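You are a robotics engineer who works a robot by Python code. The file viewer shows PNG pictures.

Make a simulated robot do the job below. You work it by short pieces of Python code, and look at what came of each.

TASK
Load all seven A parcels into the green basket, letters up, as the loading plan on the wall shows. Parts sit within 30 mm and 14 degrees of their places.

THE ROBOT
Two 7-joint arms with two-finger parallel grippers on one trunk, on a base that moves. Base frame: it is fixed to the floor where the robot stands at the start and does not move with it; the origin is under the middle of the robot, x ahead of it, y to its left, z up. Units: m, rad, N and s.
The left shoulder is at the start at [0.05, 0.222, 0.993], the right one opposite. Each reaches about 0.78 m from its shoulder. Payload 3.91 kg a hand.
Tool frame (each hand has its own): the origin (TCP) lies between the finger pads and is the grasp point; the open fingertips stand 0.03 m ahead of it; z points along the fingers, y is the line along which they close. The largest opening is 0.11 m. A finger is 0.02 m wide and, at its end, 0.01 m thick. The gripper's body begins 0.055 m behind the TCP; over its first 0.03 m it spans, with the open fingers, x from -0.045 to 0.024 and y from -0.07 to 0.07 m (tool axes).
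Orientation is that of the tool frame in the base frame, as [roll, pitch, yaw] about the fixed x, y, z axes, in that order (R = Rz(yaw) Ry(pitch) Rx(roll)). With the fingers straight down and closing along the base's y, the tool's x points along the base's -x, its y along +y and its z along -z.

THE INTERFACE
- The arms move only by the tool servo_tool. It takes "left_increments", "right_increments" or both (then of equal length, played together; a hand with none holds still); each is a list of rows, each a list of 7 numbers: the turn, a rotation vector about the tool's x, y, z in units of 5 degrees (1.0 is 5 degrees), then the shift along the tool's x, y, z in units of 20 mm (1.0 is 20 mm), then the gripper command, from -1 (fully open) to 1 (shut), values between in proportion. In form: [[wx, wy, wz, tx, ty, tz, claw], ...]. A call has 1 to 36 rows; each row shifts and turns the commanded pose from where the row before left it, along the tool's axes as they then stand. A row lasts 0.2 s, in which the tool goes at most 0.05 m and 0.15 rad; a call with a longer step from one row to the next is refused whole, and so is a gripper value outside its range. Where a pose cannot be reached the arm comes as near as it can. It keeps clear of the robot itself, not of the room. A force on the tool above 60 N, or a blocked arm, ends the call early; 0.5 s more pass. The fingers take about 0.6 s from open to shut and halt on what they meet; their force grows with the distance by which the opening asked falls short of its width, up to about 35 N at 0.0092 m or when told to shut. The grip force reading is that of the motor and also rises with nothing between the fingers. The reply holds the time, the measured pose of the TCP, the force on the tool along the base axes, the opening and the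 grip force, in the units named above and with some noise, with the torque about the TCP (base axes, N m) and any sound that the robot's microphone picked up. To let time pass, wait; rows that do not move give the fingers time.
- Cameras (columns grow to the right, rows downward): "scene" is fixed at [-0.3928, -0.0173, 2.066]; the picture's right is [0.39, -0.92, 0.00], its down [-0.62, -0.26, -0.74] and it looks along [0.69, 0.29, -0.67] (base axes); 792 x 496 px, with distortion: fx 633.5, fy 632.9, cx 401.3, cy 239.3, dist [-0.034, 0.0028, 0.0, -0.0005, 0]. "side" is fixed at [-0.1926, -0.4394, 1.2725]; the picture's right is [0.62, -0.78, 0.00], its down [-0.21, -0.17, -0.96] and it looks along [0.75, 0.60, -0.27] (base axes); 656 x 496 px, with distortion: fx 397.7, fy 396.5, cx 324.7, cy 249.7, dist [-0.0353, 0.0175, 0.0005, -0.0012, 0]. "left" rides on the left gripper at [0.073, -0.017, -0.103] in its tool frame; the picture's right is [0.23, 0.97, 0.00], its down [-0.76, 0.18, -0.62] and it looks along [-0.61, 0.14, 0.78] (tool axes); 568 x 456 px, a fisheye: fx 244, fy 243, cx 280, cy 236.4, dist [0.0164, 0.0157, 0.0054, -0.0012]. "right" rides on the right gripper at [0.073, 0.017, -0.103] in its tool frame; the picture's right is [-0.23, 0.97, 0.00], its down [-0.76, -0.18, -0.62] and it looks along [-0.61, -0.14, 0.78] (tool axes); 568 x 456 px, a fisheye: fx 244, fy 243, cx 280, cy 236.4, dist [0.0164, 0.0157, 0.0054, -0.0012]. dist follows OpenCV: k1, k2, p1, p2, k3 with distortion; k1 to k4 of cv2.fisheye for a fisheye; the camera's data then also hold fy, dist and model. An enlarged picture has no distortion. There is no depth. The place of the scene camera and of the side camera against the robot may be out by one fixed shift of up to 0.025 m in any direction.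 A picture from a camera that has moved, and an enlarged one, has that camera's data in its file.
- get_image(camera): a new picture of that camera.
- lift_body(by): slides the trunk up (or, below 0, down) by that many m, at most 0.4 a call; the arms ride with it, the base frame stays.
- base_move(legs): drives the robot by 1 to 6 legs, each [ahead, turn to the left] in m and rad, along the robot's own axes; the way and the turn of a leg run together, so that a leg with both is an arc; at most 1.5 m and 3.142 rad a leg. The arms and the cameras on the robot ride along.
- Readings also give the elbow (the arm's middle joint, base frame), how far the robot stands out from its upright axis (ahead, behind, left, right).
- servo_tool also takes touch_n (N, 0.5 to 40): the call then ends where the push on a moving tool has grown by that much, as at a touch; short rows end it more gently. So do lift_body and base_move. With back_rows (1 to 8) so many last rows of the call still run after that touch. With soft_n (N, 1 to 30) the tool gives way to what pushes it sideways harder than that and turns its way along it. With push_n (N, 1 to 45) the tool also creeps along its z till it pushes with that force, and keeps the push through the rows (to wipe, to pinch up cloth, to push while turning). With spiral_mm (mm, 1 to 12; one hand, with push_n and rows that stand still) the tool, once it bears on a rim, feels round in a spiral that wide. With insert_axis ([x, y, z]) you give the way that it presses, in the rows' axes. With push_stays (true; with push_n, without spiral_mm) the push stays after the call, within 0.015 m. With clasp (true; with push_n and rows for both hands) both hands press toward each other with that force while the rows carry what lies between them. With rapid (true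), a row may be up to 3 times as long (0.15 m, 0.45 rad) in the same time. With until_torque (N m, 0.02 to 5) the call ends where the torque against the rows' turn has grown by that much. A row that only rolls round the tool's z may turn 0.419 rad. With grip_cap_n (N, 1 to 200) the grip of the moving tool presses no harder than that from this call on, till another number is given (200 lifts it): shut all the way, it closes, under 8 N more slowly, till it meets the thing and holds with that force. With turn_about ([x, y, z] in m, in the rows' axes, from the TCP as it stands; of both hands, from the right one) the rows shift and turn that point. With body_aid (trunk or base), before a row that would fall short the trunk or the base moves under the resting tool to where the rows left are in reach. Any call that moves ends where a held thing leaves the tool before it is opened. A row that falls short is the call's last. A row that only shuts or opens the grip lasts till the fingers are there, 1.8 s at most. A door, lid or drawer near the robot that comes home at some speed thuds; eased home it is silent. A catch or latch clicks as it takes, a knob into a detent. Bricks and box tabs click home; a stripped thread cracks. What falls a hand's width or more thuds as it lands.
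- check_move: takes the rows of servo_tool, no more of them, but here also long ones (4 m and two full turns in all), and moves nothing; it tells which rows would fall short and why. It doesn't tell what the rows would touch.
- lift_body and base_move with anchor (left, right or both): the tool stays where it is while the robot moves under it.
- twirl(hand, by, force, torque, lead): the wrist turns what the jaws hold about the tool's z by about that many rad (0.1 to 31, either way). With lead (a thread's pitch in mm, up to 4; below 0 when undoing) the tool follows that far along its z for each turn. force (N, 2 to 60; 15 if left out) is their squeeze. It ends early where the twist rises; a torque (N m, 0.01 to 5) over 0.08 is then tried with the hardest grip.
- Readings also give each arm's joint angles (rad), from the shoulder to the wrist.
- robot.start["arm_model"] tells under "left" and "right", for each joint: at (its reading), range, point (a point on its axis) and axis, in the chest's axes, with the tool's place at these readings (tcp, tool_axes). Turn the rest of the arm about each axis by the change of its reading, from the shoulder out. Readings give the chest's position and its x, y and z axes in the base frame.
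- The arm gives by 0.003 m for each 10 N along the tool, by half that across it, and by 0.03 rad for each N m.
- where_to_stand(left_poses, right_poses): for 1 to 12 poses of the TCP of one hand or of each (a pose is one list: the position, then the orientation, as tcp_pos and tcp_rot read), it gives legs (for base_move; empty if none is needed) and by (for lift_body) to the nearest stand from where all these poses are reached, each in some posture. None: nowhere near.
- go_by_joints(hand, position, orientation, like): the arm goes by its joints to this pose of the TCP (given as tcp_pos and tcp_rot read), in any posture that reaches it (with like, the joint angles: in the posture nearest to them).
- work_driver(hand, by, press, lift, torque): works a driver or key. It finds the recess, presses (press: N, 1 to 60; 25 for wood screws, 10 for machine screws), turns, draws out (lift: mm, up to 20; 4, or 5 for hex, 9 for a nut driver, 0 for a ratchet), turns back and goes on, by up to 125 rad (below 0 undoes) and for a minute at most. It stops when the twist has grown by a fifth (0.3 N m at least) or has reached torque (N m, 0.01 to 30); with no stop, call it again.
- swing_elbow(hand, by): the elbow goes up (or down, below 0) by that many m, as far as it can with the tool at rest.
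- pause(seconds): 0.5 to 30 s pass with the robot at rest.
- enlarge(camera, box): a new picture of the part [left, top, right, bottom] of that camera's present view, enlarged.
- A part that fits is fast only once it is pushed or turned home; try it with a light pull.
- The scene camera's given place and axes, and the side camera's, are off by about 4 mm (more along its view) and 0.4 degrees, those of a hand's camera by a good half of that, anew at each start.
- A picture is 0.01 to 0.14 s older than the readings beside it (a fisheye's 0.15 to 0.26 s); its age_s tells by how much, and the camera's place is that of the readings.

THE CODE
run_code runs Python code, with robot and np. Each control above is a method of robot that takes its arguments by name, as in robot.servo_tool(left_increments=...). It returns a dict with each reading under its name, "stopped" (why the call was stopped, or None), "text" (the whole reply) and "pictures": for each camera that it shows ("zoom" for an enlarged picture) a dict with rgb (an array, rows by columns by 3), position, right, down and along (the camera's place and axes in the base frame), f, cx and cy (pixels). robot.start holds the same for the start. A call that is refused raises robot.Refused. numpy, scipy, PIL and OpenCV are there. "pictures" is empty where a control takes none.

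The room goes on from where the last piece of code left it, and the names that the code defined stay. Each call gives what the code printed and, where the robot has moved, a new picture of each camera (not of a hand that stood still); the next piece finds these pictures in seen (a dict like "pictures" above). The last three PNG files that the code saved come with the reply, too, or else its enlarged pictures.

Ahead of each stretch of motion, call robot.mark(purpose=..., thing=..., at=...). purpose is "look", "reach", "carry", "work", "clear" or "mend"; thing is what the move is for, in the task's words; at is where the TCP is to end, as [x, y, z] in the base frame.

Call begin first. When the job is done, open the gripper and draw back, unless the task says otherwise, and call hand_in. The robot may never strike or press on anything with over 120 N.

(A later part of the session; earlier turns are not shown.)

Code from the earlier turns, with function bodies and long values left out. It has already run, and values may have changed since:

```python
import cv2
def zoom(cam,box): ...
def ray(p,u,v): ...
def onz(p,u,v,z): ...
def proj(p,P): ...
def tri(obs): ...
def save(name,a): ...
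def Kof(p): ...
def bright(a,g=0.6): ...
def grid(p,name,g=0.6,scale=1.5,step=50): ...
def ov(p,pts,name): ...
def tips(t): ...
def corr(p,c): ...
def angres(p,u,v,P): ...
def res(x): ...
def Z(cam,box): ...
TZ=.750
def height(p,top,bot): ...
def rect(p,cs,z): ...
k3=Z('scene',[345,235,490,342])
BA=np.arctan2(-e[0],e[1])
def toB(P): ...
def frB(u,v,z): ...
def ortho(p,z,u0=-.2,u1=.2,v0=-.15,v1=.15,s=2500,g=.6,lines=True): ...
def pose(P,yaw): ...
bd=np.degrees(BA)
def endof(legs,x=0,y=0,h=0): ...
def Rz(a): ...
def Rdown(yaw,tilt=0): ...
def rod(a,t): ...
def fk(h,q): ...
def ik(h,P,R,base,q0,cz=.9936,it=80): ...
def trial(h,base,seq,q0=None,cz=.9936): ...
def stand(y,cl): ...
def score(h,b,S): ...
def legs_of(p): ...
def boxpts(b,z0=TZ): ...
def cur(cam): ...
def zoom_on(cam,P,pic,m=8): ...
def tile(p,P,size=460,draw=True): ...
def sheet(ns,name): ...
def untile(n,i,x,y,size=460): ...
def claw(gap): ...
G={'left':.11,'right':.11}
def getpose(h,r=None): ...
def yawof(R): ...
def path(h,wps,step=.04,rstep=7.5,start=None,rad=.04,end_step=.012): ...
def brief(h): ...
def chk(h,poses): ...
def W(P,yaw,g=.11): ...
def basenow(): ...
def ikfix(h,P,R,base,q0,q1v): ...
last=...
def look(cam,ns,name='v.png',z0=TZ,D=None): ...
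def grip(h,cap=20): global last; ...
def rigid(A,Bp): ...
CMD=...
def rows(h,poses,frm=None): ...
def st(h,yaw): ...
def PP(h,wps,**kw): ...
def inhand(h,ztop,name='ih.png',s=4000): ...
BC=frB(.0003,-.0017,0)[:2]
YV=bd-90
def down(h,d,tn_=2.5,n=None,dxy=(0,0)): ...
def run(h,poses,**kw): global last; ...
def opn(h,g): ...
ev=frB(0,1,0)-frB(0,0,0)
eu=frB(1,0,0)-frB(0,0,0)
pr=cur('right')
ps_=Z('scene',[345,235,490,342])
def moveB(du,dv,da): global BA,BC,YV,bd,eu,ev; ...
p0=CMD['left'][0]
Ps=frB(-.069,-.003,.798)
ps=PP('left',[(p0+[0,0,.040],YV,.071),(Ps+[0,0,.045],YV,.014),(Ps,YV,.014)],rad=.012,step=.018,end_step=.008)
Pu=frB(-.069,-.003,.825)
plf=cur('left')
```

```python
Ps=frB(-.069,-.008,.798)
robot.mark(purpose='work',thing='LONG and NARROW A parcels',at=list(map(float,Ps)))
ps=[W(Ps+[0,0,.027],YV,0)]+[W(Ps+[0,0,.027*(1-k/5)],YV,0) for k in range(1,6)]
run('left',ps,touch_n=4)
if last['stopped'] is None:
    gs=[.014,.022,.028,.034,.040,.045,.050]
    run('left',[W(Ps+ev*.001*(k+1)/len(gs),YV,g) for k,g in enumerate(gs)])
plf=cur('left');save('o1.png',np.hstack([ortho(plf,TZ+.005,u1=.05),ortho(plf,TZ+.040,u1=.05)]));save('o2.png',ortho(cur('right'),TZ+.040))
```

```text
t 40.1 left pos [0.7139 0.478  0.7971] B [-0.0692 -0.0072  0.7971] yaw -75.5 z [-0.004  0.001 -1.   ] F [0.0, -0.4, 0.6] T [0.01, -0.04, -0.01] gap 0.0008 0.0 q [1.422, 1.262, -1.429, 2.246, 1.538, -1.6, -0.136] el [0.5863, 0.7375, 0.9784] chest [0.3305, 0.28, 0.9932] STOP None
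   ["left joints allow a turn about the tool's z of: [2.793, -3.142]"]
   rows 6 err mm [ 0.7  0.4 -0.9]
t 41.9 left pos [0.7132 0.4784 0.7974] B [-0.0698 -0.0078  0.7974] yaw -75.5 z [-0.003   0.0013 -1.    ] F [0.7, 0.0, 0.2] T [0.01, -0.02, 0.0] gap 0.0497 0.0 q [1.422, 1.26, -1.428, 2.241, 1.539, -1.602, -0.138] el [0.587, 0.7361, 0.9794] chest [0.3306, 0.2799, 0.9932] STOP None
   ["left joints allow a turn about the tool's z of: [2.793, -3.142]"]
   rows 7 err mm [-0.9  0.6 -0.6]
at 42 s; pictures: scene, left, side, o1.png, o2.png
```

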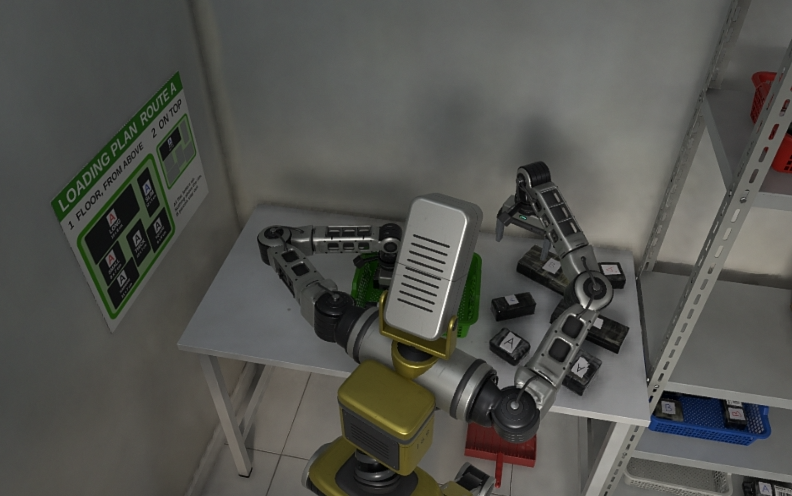

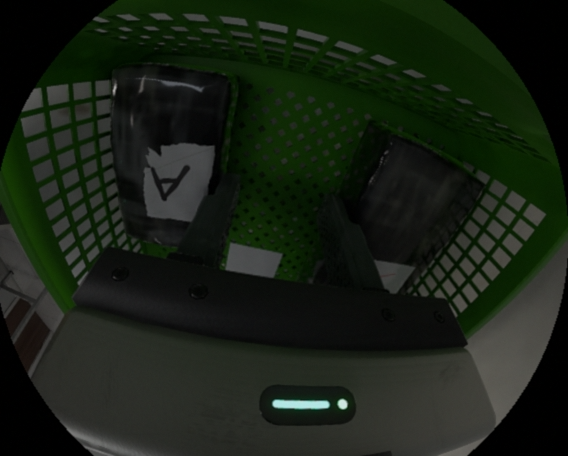

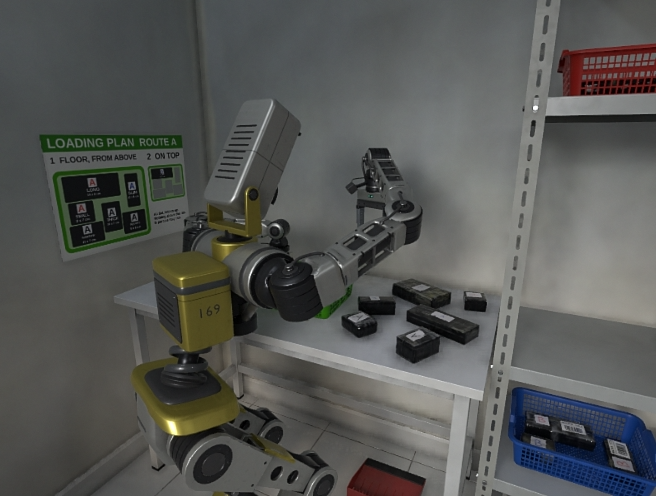

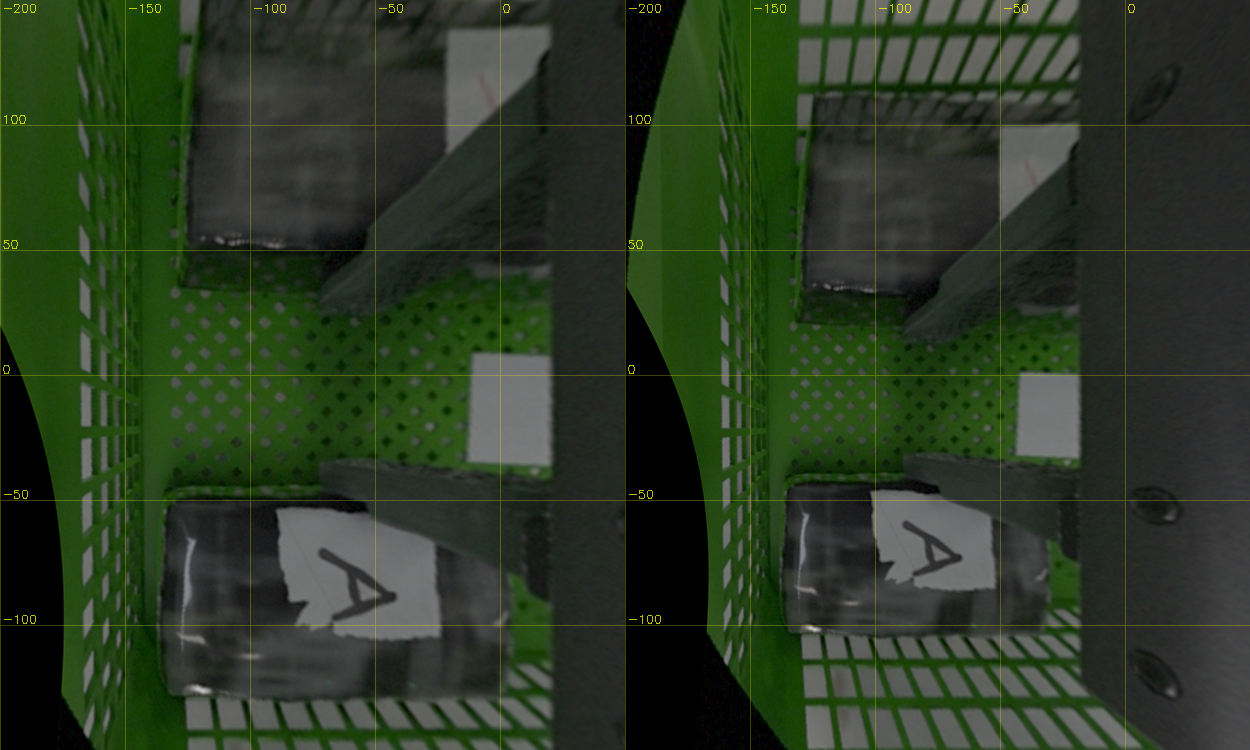

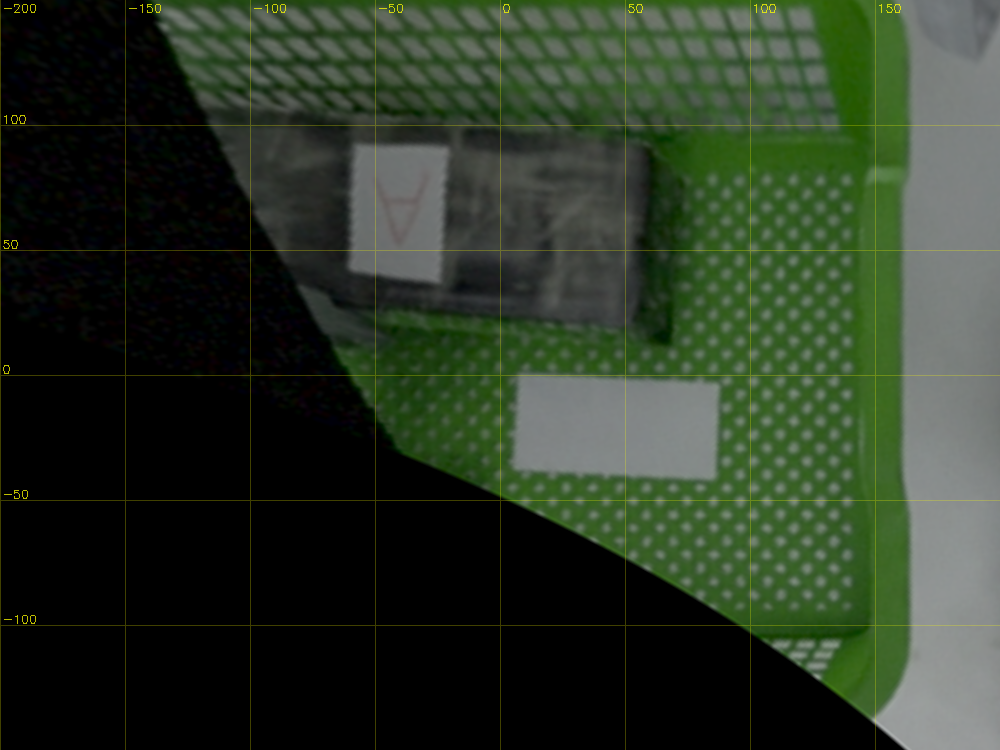

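```python
run('left',[W(frB(-.069,-.0055,.798),YV,.0535),W(frB(-.069,-.0045,.798),YV,.057),W(frB(-.069,-.0045,.798),YV,.057)])
plf=cur('left');save('o1.png',np.hstack([ortho(plf,TZ+.005,u1=.05),ortho(plf,TZ+.040,u1=.05)]));save('o2.png',ortho(cur('right'),TZ+.040))
```

```text
t 42.7 left pos [0.716  0.4793 0.7986] B [-0.07   -0.0048  0.7986] yaw -75.5 z [-0.003   0.0013 -1.    ] F [-1.5, 0.6, 4.5] T [0.04, -0.01, 0.0] gap 0.0544 0.1 q [1.424, 1.26, -1.424, 2.234, 1.541, -1.604, -0.145] el [0.5858, 0.7376, 0.9803] chest [0.3302, 0.2798, 0.9932] STOP None
   ["left joints allow a turn about the tool's z of: [2.793, -3.142]"]
   rows 3 err mm [-0.5  0.8  0.6]
at 43 s; pictures: scene, left, side, o1.png, o2.png
```

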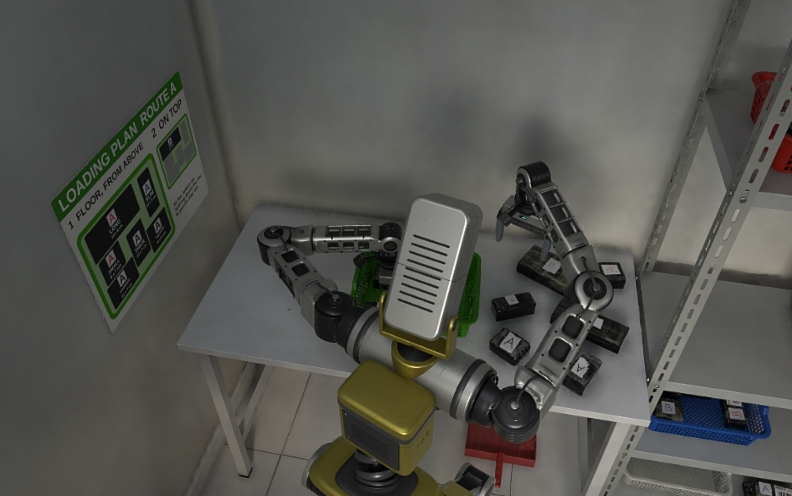

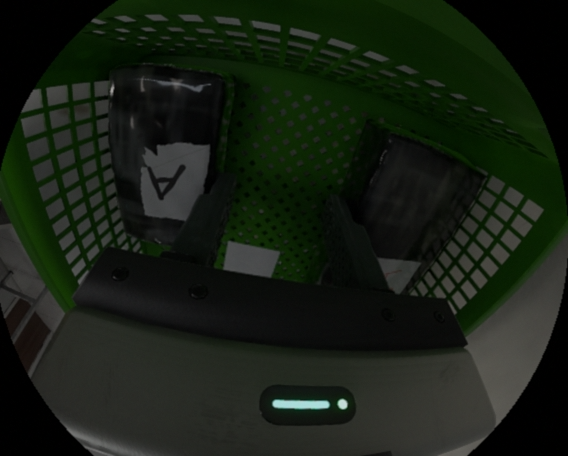

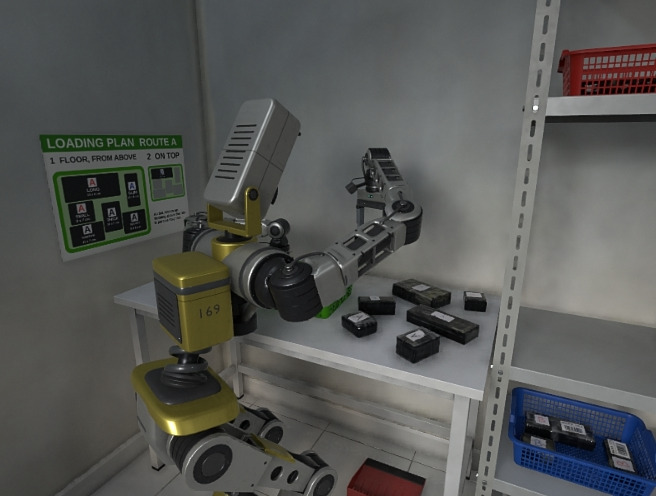

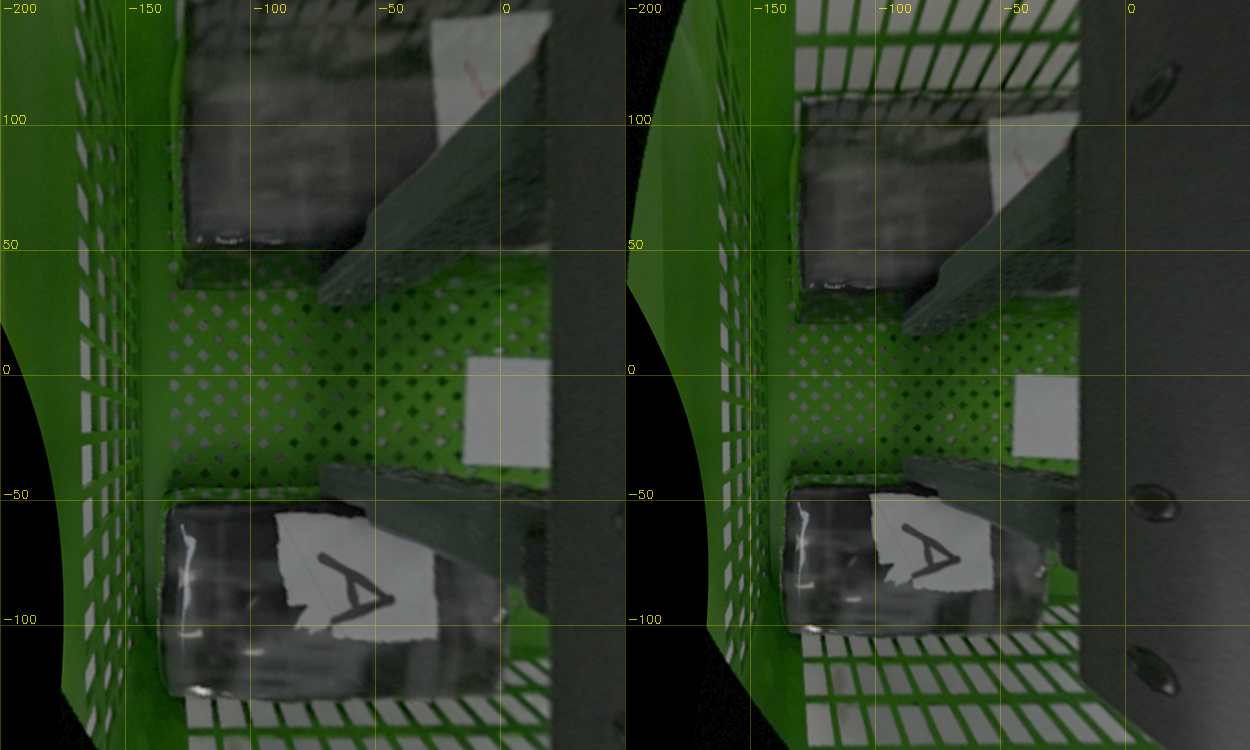

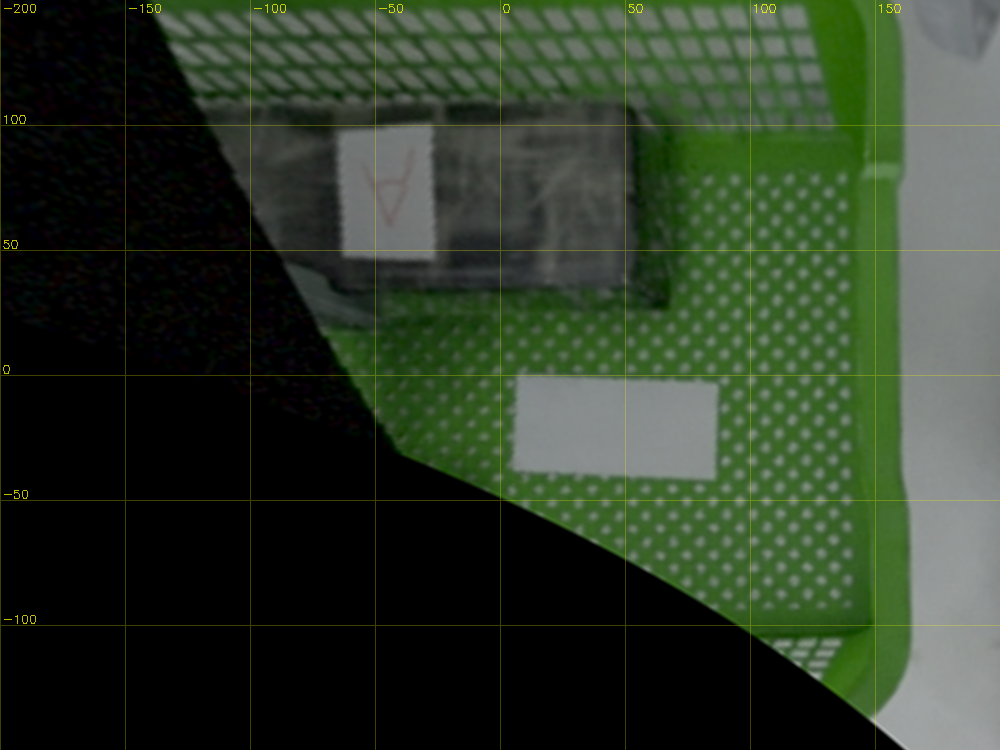

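```python
def run2(L,Rr,**kw):
    global last
    n=max(len(L),len(Rr));L=L+[L[-1]]*(n-len(L));Rr=Rr+[Rr[-1]]*(n-len(Rr))
    a=dict(left_increments=rows('left',L),right_increments=rows('right',Rr))
    t=robot.check_move(**a)['text'];print(t)
    if 'every row' not in t: return
    last=robot.servo_tool(**a,**kw)
    for h,ps in(('left',L),('right',Rr)):
        G[h]=ps[-1][2];brief(h);print('   err',((getpose(h)[0]-ps[-1][0])*1000).round(1));CMD[h]=ps[-1][:2] if last['stopped'] is None else getpose(h)
CMD['right']=getpose('right');print(CMD['right'])
p0=CMD['left'][0]
robot.mark(purpose='clear',thing='LONG and NARROW A parcels',at=list(map(float,p0)))
opn('left',.042)
Pg=np.array([.657,-.0555,.805])+Rz(-17.6)@[.008,0,0]
robot.mark(purpose='reach',thing='THICK A parcel',at=list(map(float,Pg)))
if last['left_finger_gap']<.05:
    run2(PP('left',[(p0+[0,0,.13],YV,.042),(frB(-.19,-.02,1.0),YV,.11)],rad=.05),PP('right',[(Pg+[0,0,.13],-17.6,.095),(Pg+[0,0,.045],-17.6,.095)],rad=.06))
inhand('right',TZ+.052)
plf=cur('left');save('o1.png',ortho(plf,TZ+.040))
```

```text
(array([0.7937, 0.1618, 1.0272]), array([[-0.9799,  0.1993, -0.0001],
       [ 0.1993,  0.9799, -0.0006],
       [-0.    , -0.0006, -1.    ]]))
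t 43.2 left pos [0.7161 0.4777 0.7966] B [-0.0684 -0.0051  0.7966] yaw -75.5 z [-0.003   0.0013 -1.    ] F [-0.2, -0.7, -0.1] T [0.0, -0.01, -0.01] gap 0.0447 0.0 q [1.454, 1.26, -1.468, 2.236, 1.539, -1.588, -0.143] el [0.5858, 0.7361, 0.9809] chest [0.3294, 0.2793, 0.9925] STOP None
   ["left joints allow a turn about the tool's z of: [2.793, -3.142]"]
   rows 1 err mm [-0.4 -0.8 -1.4]
left hand would fall short: row 8, 9 (row 8: joint 1, 6 at its end (1 is at the shoulder); short by 0.005 m and 0.0 rad; another posture of the arm reaches the last pose; with body_aid the robot looks for a place from which the rows are in reach)
at 43 s; pictures: scene, left, side, ih.png, o1.png
```

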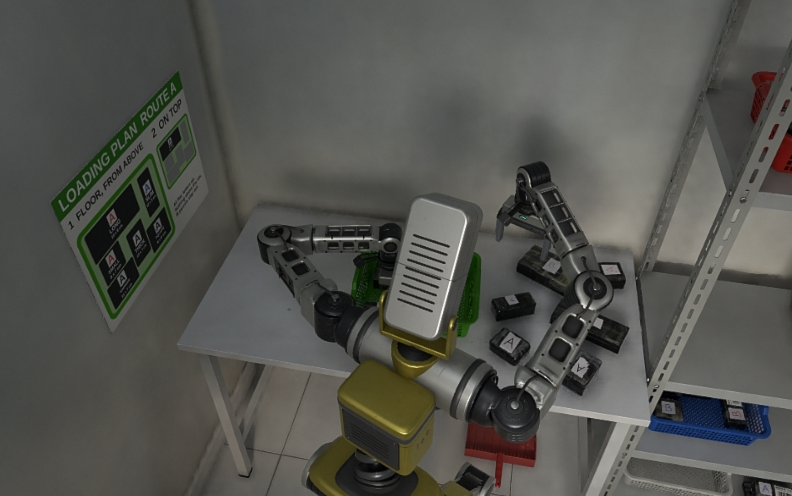

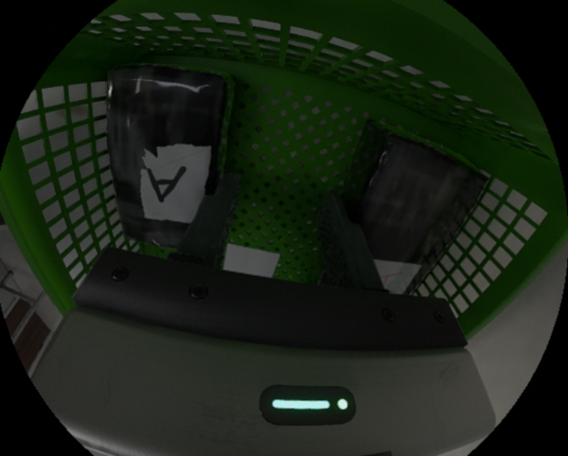

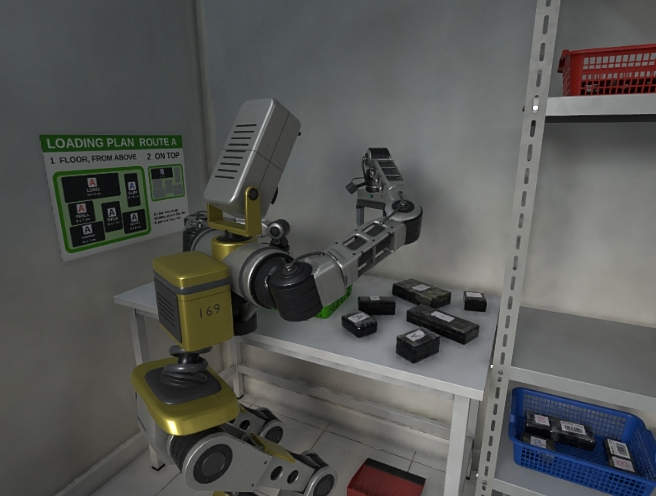

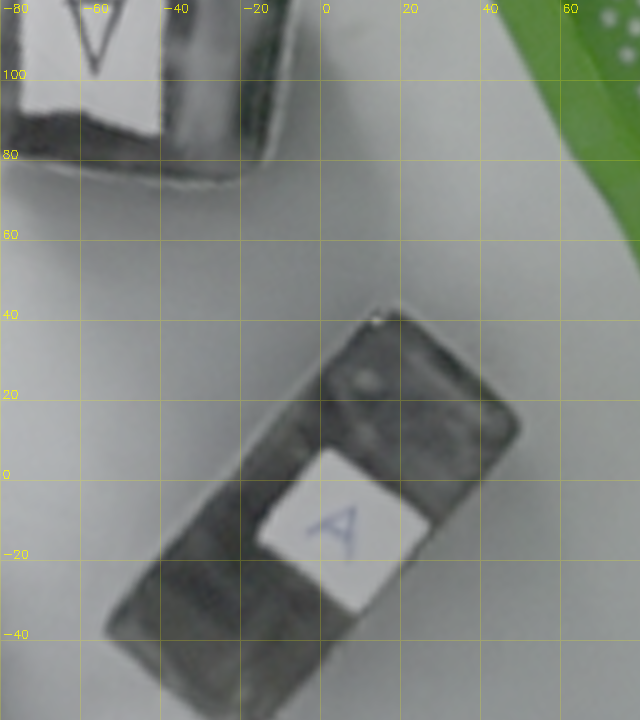

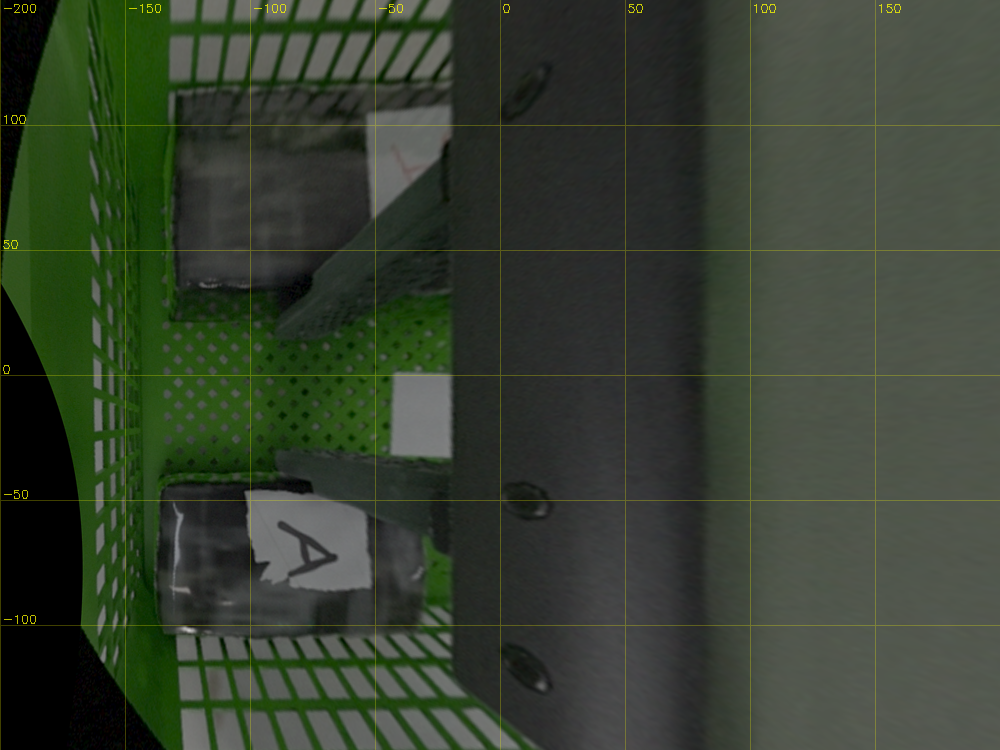

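```python
run2(PP('left',[(p0+[0,0,.13],YV,.042),(frB(-.20,-.01,.965),YV,.11)],rad=.05),PP('right',[(Pg+[0,0,.13],-17.6,.095),(Pg+[0,0,.045],-17.6,.095)],rad=.06))
inhand('right',TZ+.052)
plf=cur('left');save('o1.png',ortho(plf,TZ+.040))
```

```text
left hand would fall short: row 8, 9 (row 8: joint 6 at its end (1 is at the shoulder); short by 0.005 m and 0.0 rad; another posture of the arm reaches the last pose; with body_aid the robot looks for a place from which the rows are in reach)
at 43 s; pictures: scene, side, ih.png, o1.png
```

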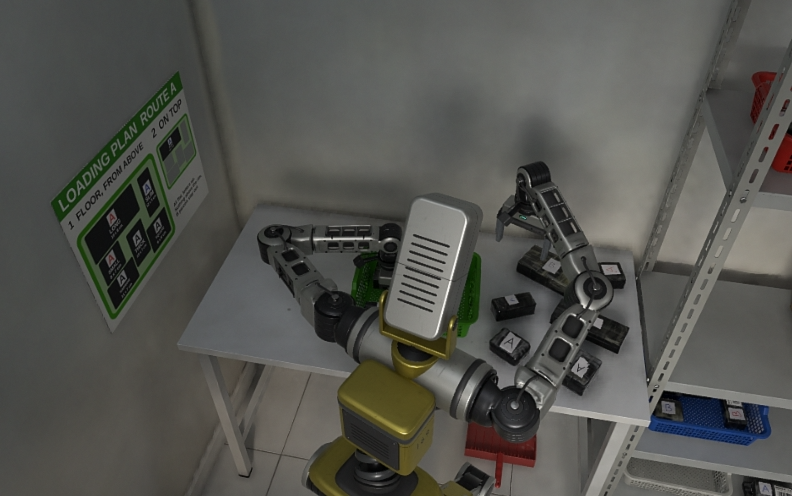

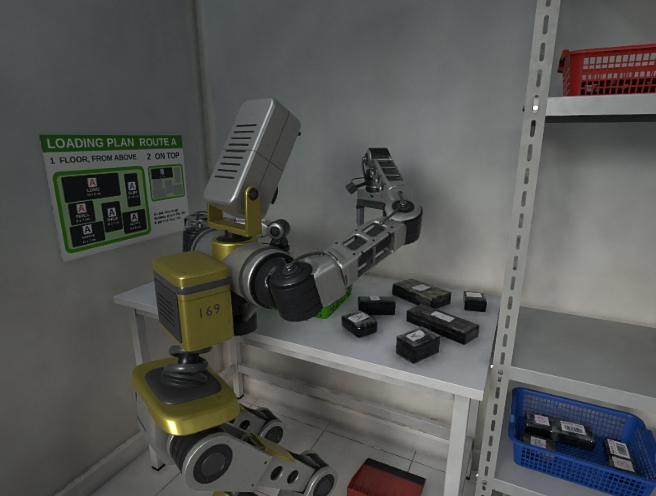

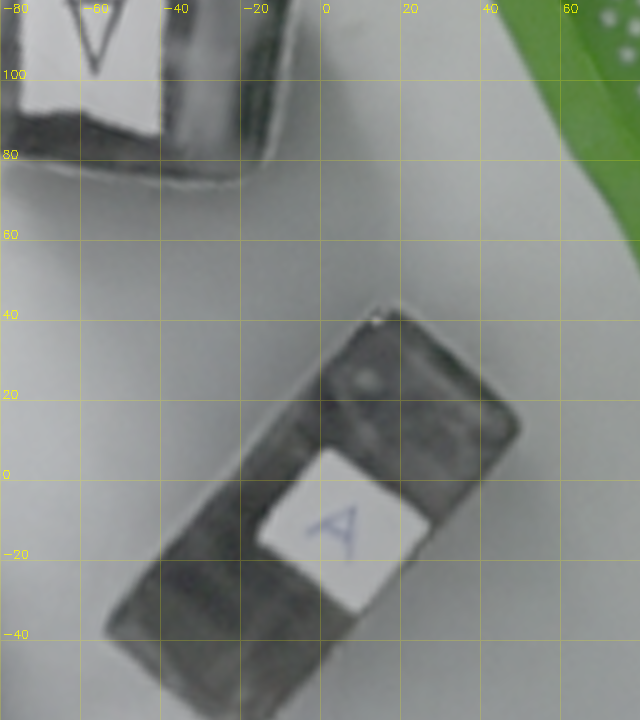

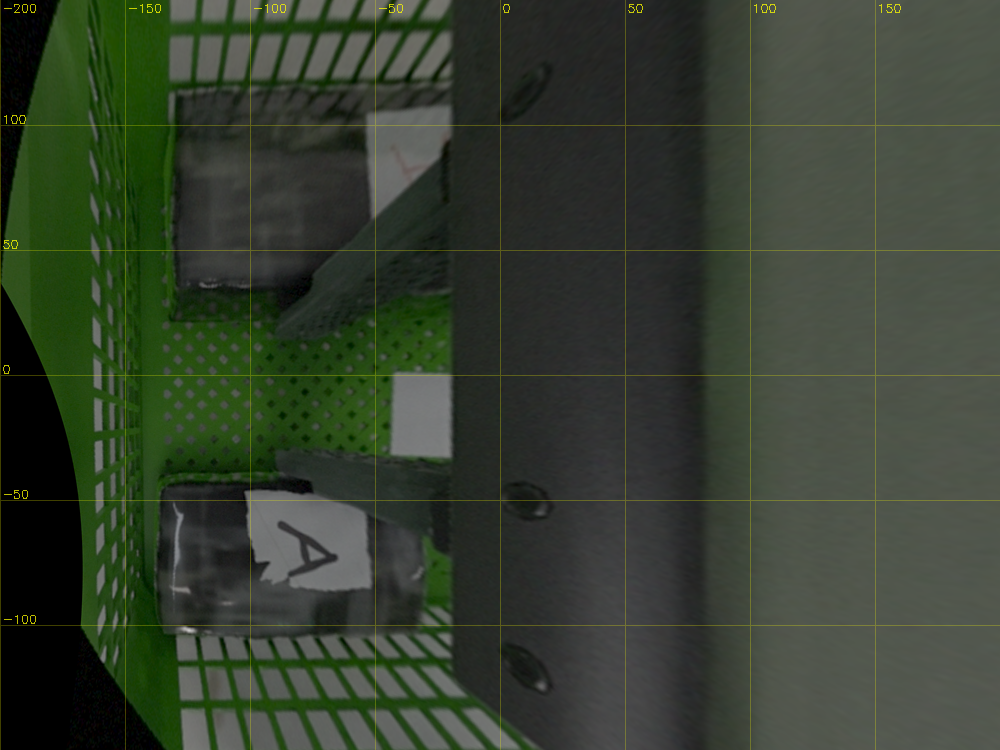

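```python
run2(PP('left',[(p0+[0,0,.125],YV,.042),(frB(-.21,0,.93),YV,.11)],rad=.045),PP('right',[(Pg+[0,0,.13],-17.6,.095),(Pg+[0,0,.045],-17.6,.095)],rad=.06))
if getpose('right')[0][2]<.9:
    inhand('right',TZ+.052)
    plf=cur('left');save('o1.png',ortho(plf,TZ+.040))
```

```text
every row is in reach
t 45.8 left pos [0.685  0.6163 0.9283] B [-0.2104 -0.0005  0.9283] yaw -75.6 z [-0.0001 -0.0021 -1.    ] F [-0.3, 0.4, -0.2] T [0.01, 0.0, 0.02] gap 0.1097 0.0 q [1.693, 1.646, -1.208, 2.135, 1.838, -1.979, -0.574] el [0.4793, 0.7792, 0.9988] chest [0.3304, 0.2796, 0.9924] STOP None
   ["left joints allow a turn about the tool's z of: [2.443, -3.491]", "right joints allow a turn about the tool's z of: [5.061, -0.873]"]
   err [-0.6  0.2 -1.7]
t 45.8 right pos [ 0.6644 -0.0585  0.8492] B [ 0.4378 -0.1894  0.8492] yaw -17.8 z [-0.0005  0.005  -1.    ] F [-0.1, 0.2, 0.2] T [-0.03, 0.02, -0.02] gap 0.0948 0.1 q [1.789, 1.089, -1.672, 1.993, -1.438, 1.611, -2.131] el [0.4323, -0.2264, 1.0236] chest [0.3304, 0.2796, 0.9924] STOP None
   ["left joints allow a turn about the tool's z of: [2.443, -3.491]", "right joints allow a turn about the tool's z of: [5.061, -0.873]"]
   err [-0.2 -0.6 -0.8]
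at 46 s; pictures: scene, right, left, side, ih.png, o1.png
```

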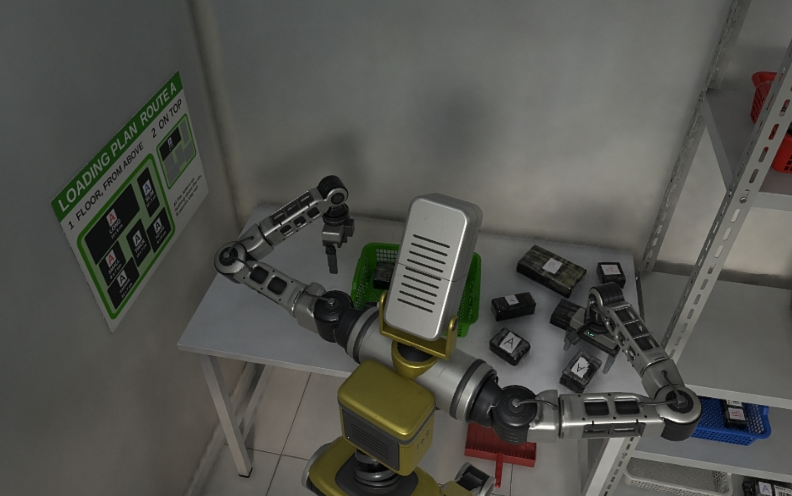

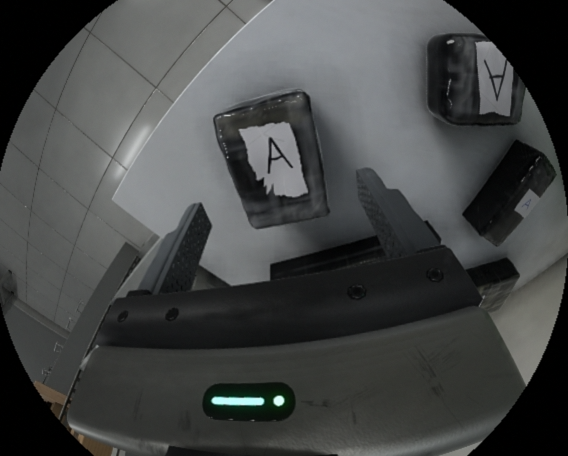

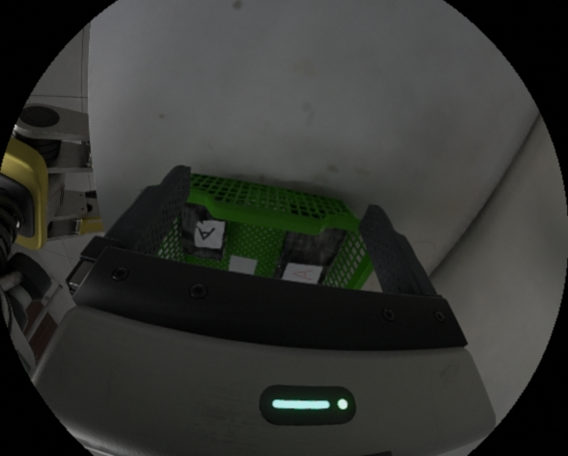

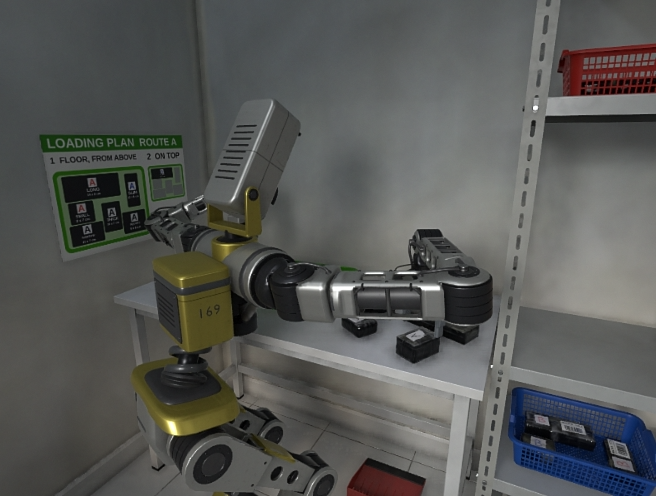

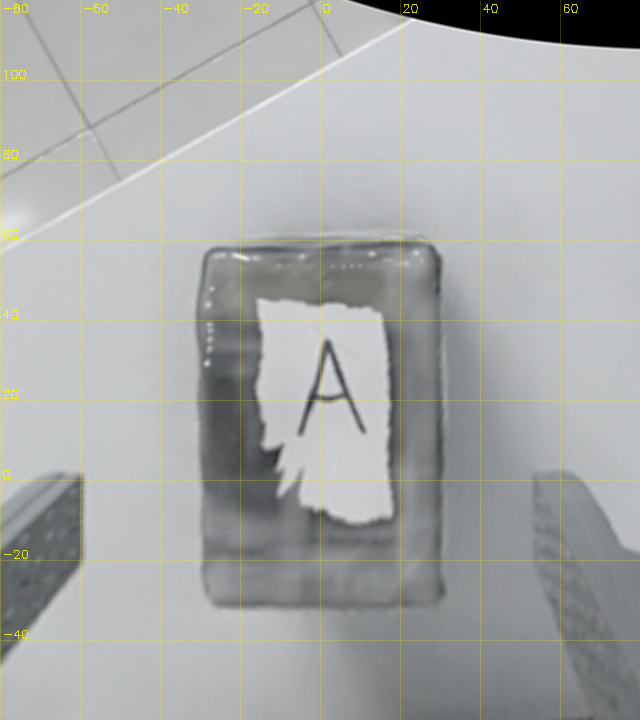

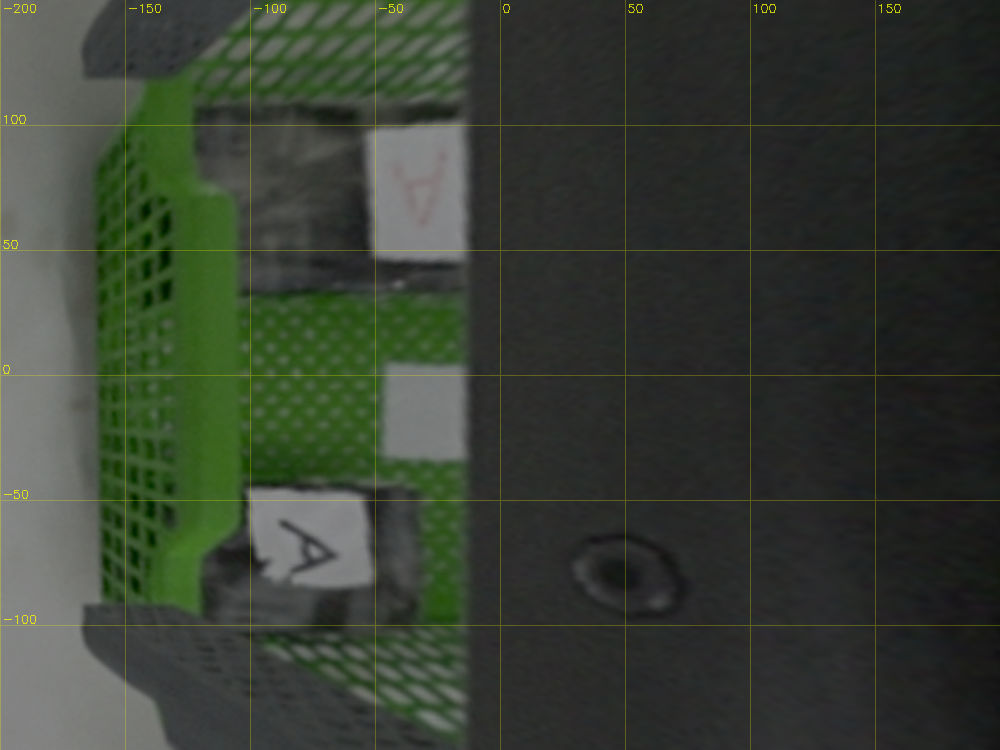

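```python
p,R=getpose('right');Pg=p+R@[.003,.0005,0];Pg[2]=.807
robot.mark(purpose='reach',thing='THICK A parcel',at=list(map(float,Pg)))
run('right',PP('right',[(Pg,-17.3,.095)]))
if last['stopped'] is None and np.linalg.norm(last['right_force'])<4: grip('right')
inhand('right',TZ+.051)
Pp=frB(.011,-.025,.811);p0=CMD['right'][0]
ps=PP('right',[(p0+[0,0,.135],-15,0),(frB(.014,-.028,.94),bd,0),(Pp+[0,0,.045],bd,0)],rad=.05)
chk('right',ps+[W(Pp,bd,0)])
```

```text
t 46.9 right pos [ 0.6619 -0.0573  0.806 ] B [ 0.436  -0.1915  0.806 ] yaw -17.3 z [-0.0005  0.005  -1.    ] F [0.3, -0.2, 0.6] T [0.01, 0.0, -0.02] gap 0.0948 0.0 q [1.733, 1.101, -1.749, 2.021, -1.517, 1.508, -2.131] el [0.4313, -0.2303, 1.0077] chest [0.3303, 0.2796, 0.9921] STOP None
   ["right joints allow a turn about the tool's z of: [5.061, -0.873]"]
   rows 3 err mm [ 0.2 -0.2 -1. ]
t 48.4 right pos [ 0.662  -0.0569  0.8057] B [ 0.4357 -0.1913  0.8057] yaw -17.3 z [-0.0005  0.005  -1.    ] F [-0.1, 0.8, 0.7] T [-0.02, 0.03, 0.0] gap 0.0676 17.5 q [1.731, 1.101, -1.747, 2.021, -1.517, 1.508, -2.129] el [0.4313, -0.2303, 1.0077] chest [0.3304, 0.2797, 0.9921] STOP None
   ["right joints allow a turn about the tool's z of: [5.061, -0.873]"]
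every row is in reach
at 48 s; pictures: scene, right, side, ih.png
```

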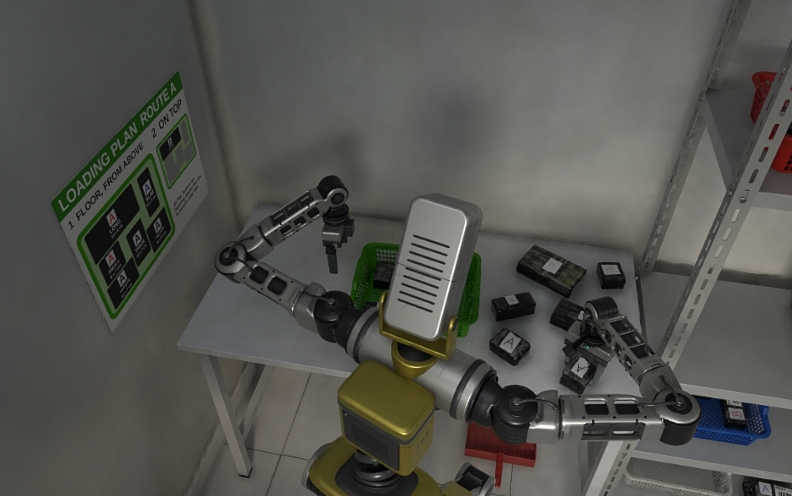

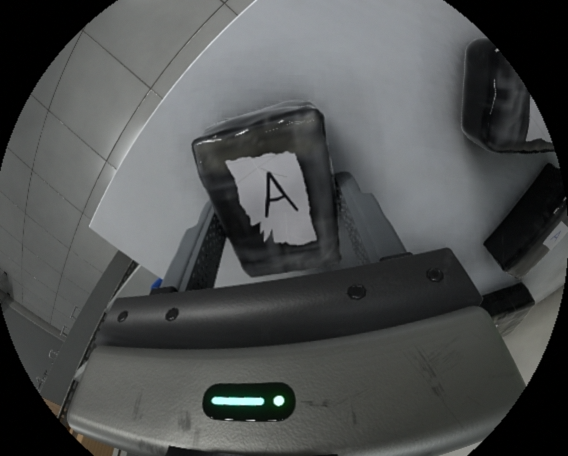

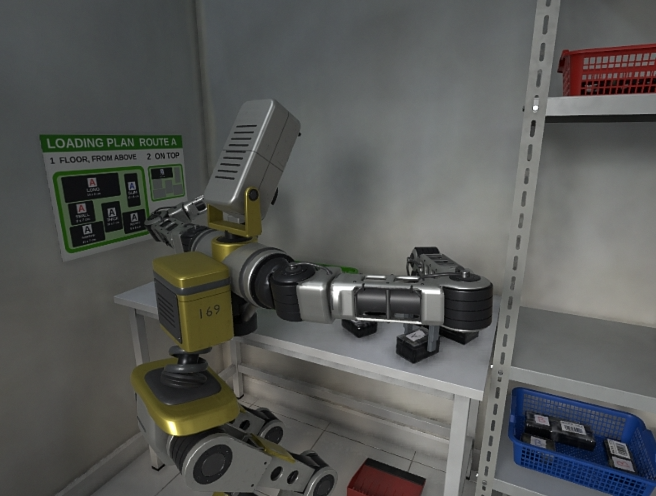

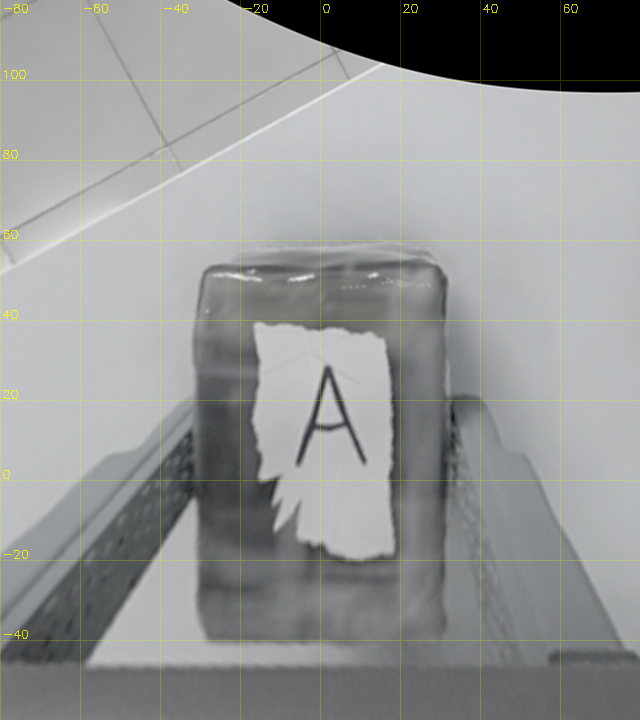

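```python
robot.mark(purpose='carry',thing='THICK A parcel',at=list(map(float,Pp)))
run('right',ps)
pr=cur('right');save('o1.png',ortho(pr,TZ+.005));save('o2.png',ortho(pr,TZ+.038))
```

```text
t 52.4 right pos [0.7195 0.3968 0.8563] B [ 0.0108 -0.0221  0.8563] yaw 14.5 z [ 0.0018  0.0052 -1.    ] F [0.5, -0.4, -1.0] T [-0.01, -0.03, 0.02] gap 0.0676 17.9 q [1.803, -0.382, -1.642, 1.114, -1.306, 1.52, -2.115] el [0.6191, 0.1257, 1.054] chest [0.3291, 0.2791, 0.9929] STOP None
   ["right joints allow a turn about the tool's z of: [5.061, -0.873]"]
   rows 18 err mm [2.8 0.9 0.3]
at 52 s; pictures: scene, right, side, o1.png, o2.png
```

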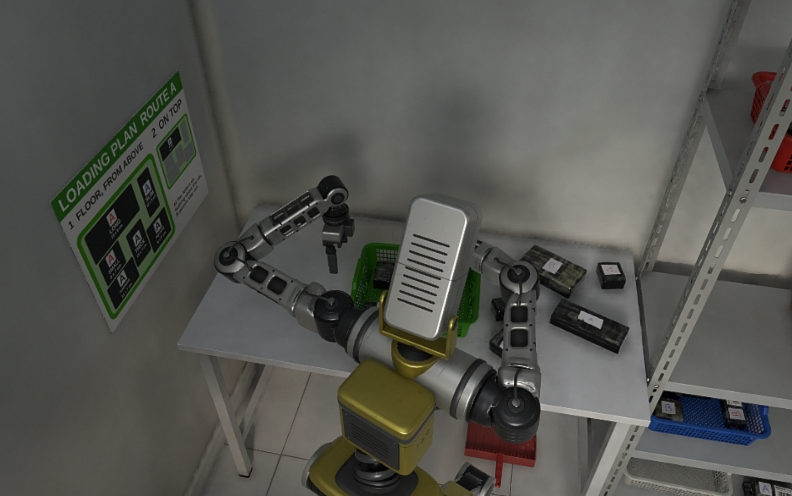

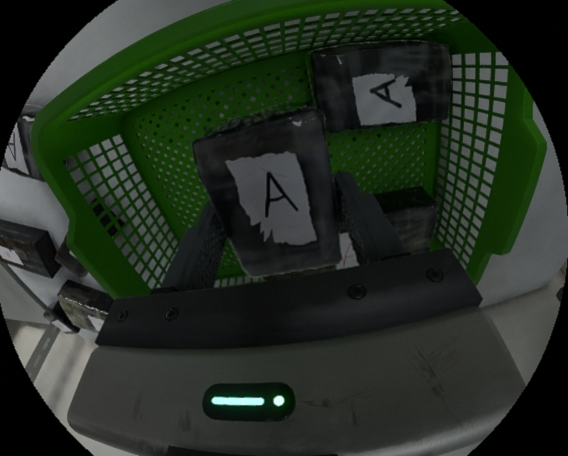

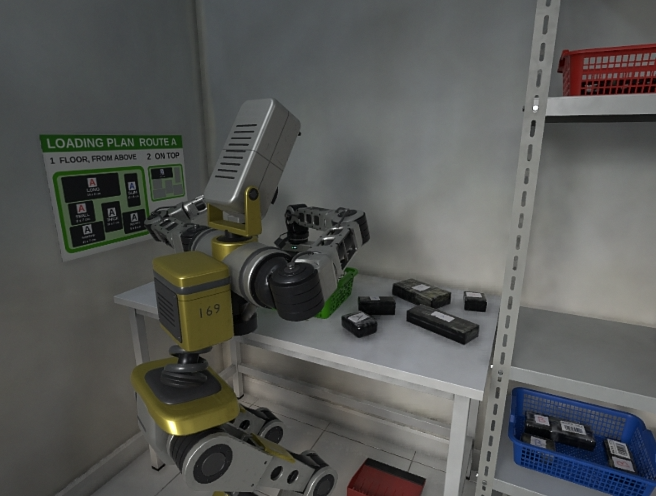

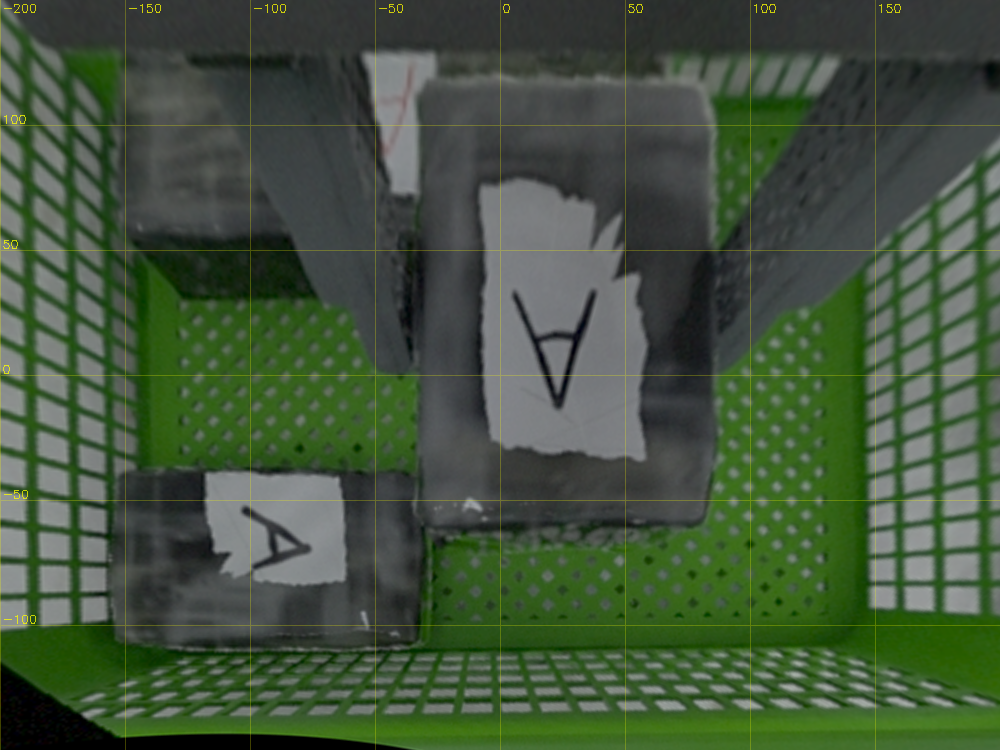

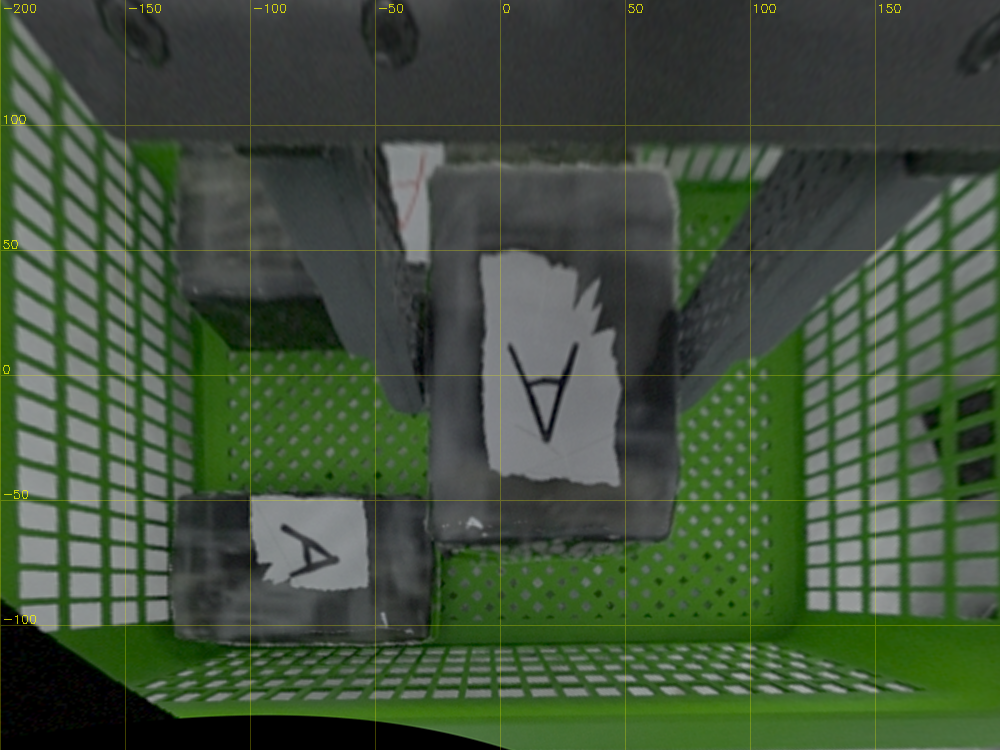

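```python
p0=CMD['right'][0]
ps=[W(p0+[0,0,-.005*k]+eu*(.0008*min(k,2)/2-.0023*np.clip((k-4)/3,0,1))-ev*.002*min(1,k/5),bd,0) for k in range(1,11)]
chk('right',ps)
run('right',ps,touch_n=2.5)
pr=cur('right');save('o1.png',ortho(pr,TZ+.005))
```

```text
every row is in reach
t 55.1 right pos [0.7159 0.3974 0.8104] B [ 0.0093 -0.0254  0.8104] yaw 14.5 z [ 0.0018  0.0052 -1.    ] F [-0.4, 0.7, -0.1] T [-0.01, -0.02, -0.01] gap 0.0676 17.7 q [1.721, -0.384, -1.716, 1.143, -1.358, 1.443, -2.093] el [0.6213, 0.1245, 1.0281] chest [0.329, 0.2791, 0.9928] STOP stopped in row 10 (right hand): the force on the tool changed by as much as was asked; the commanded pose now lies on the row's line, as far along as the tool got
   ["right joints allow a turn about the tool's z of: [5.061, -0.873]", "stopped in row 10 (right hand): the force on the tool changed by as much as was asked; the commanded pose now lies on the row's line, as far along as the tool got"]
   rows 10 err mm [1.5 0.6 4.4]
at 55 s; pictures: scene, right, side, o1.png
```

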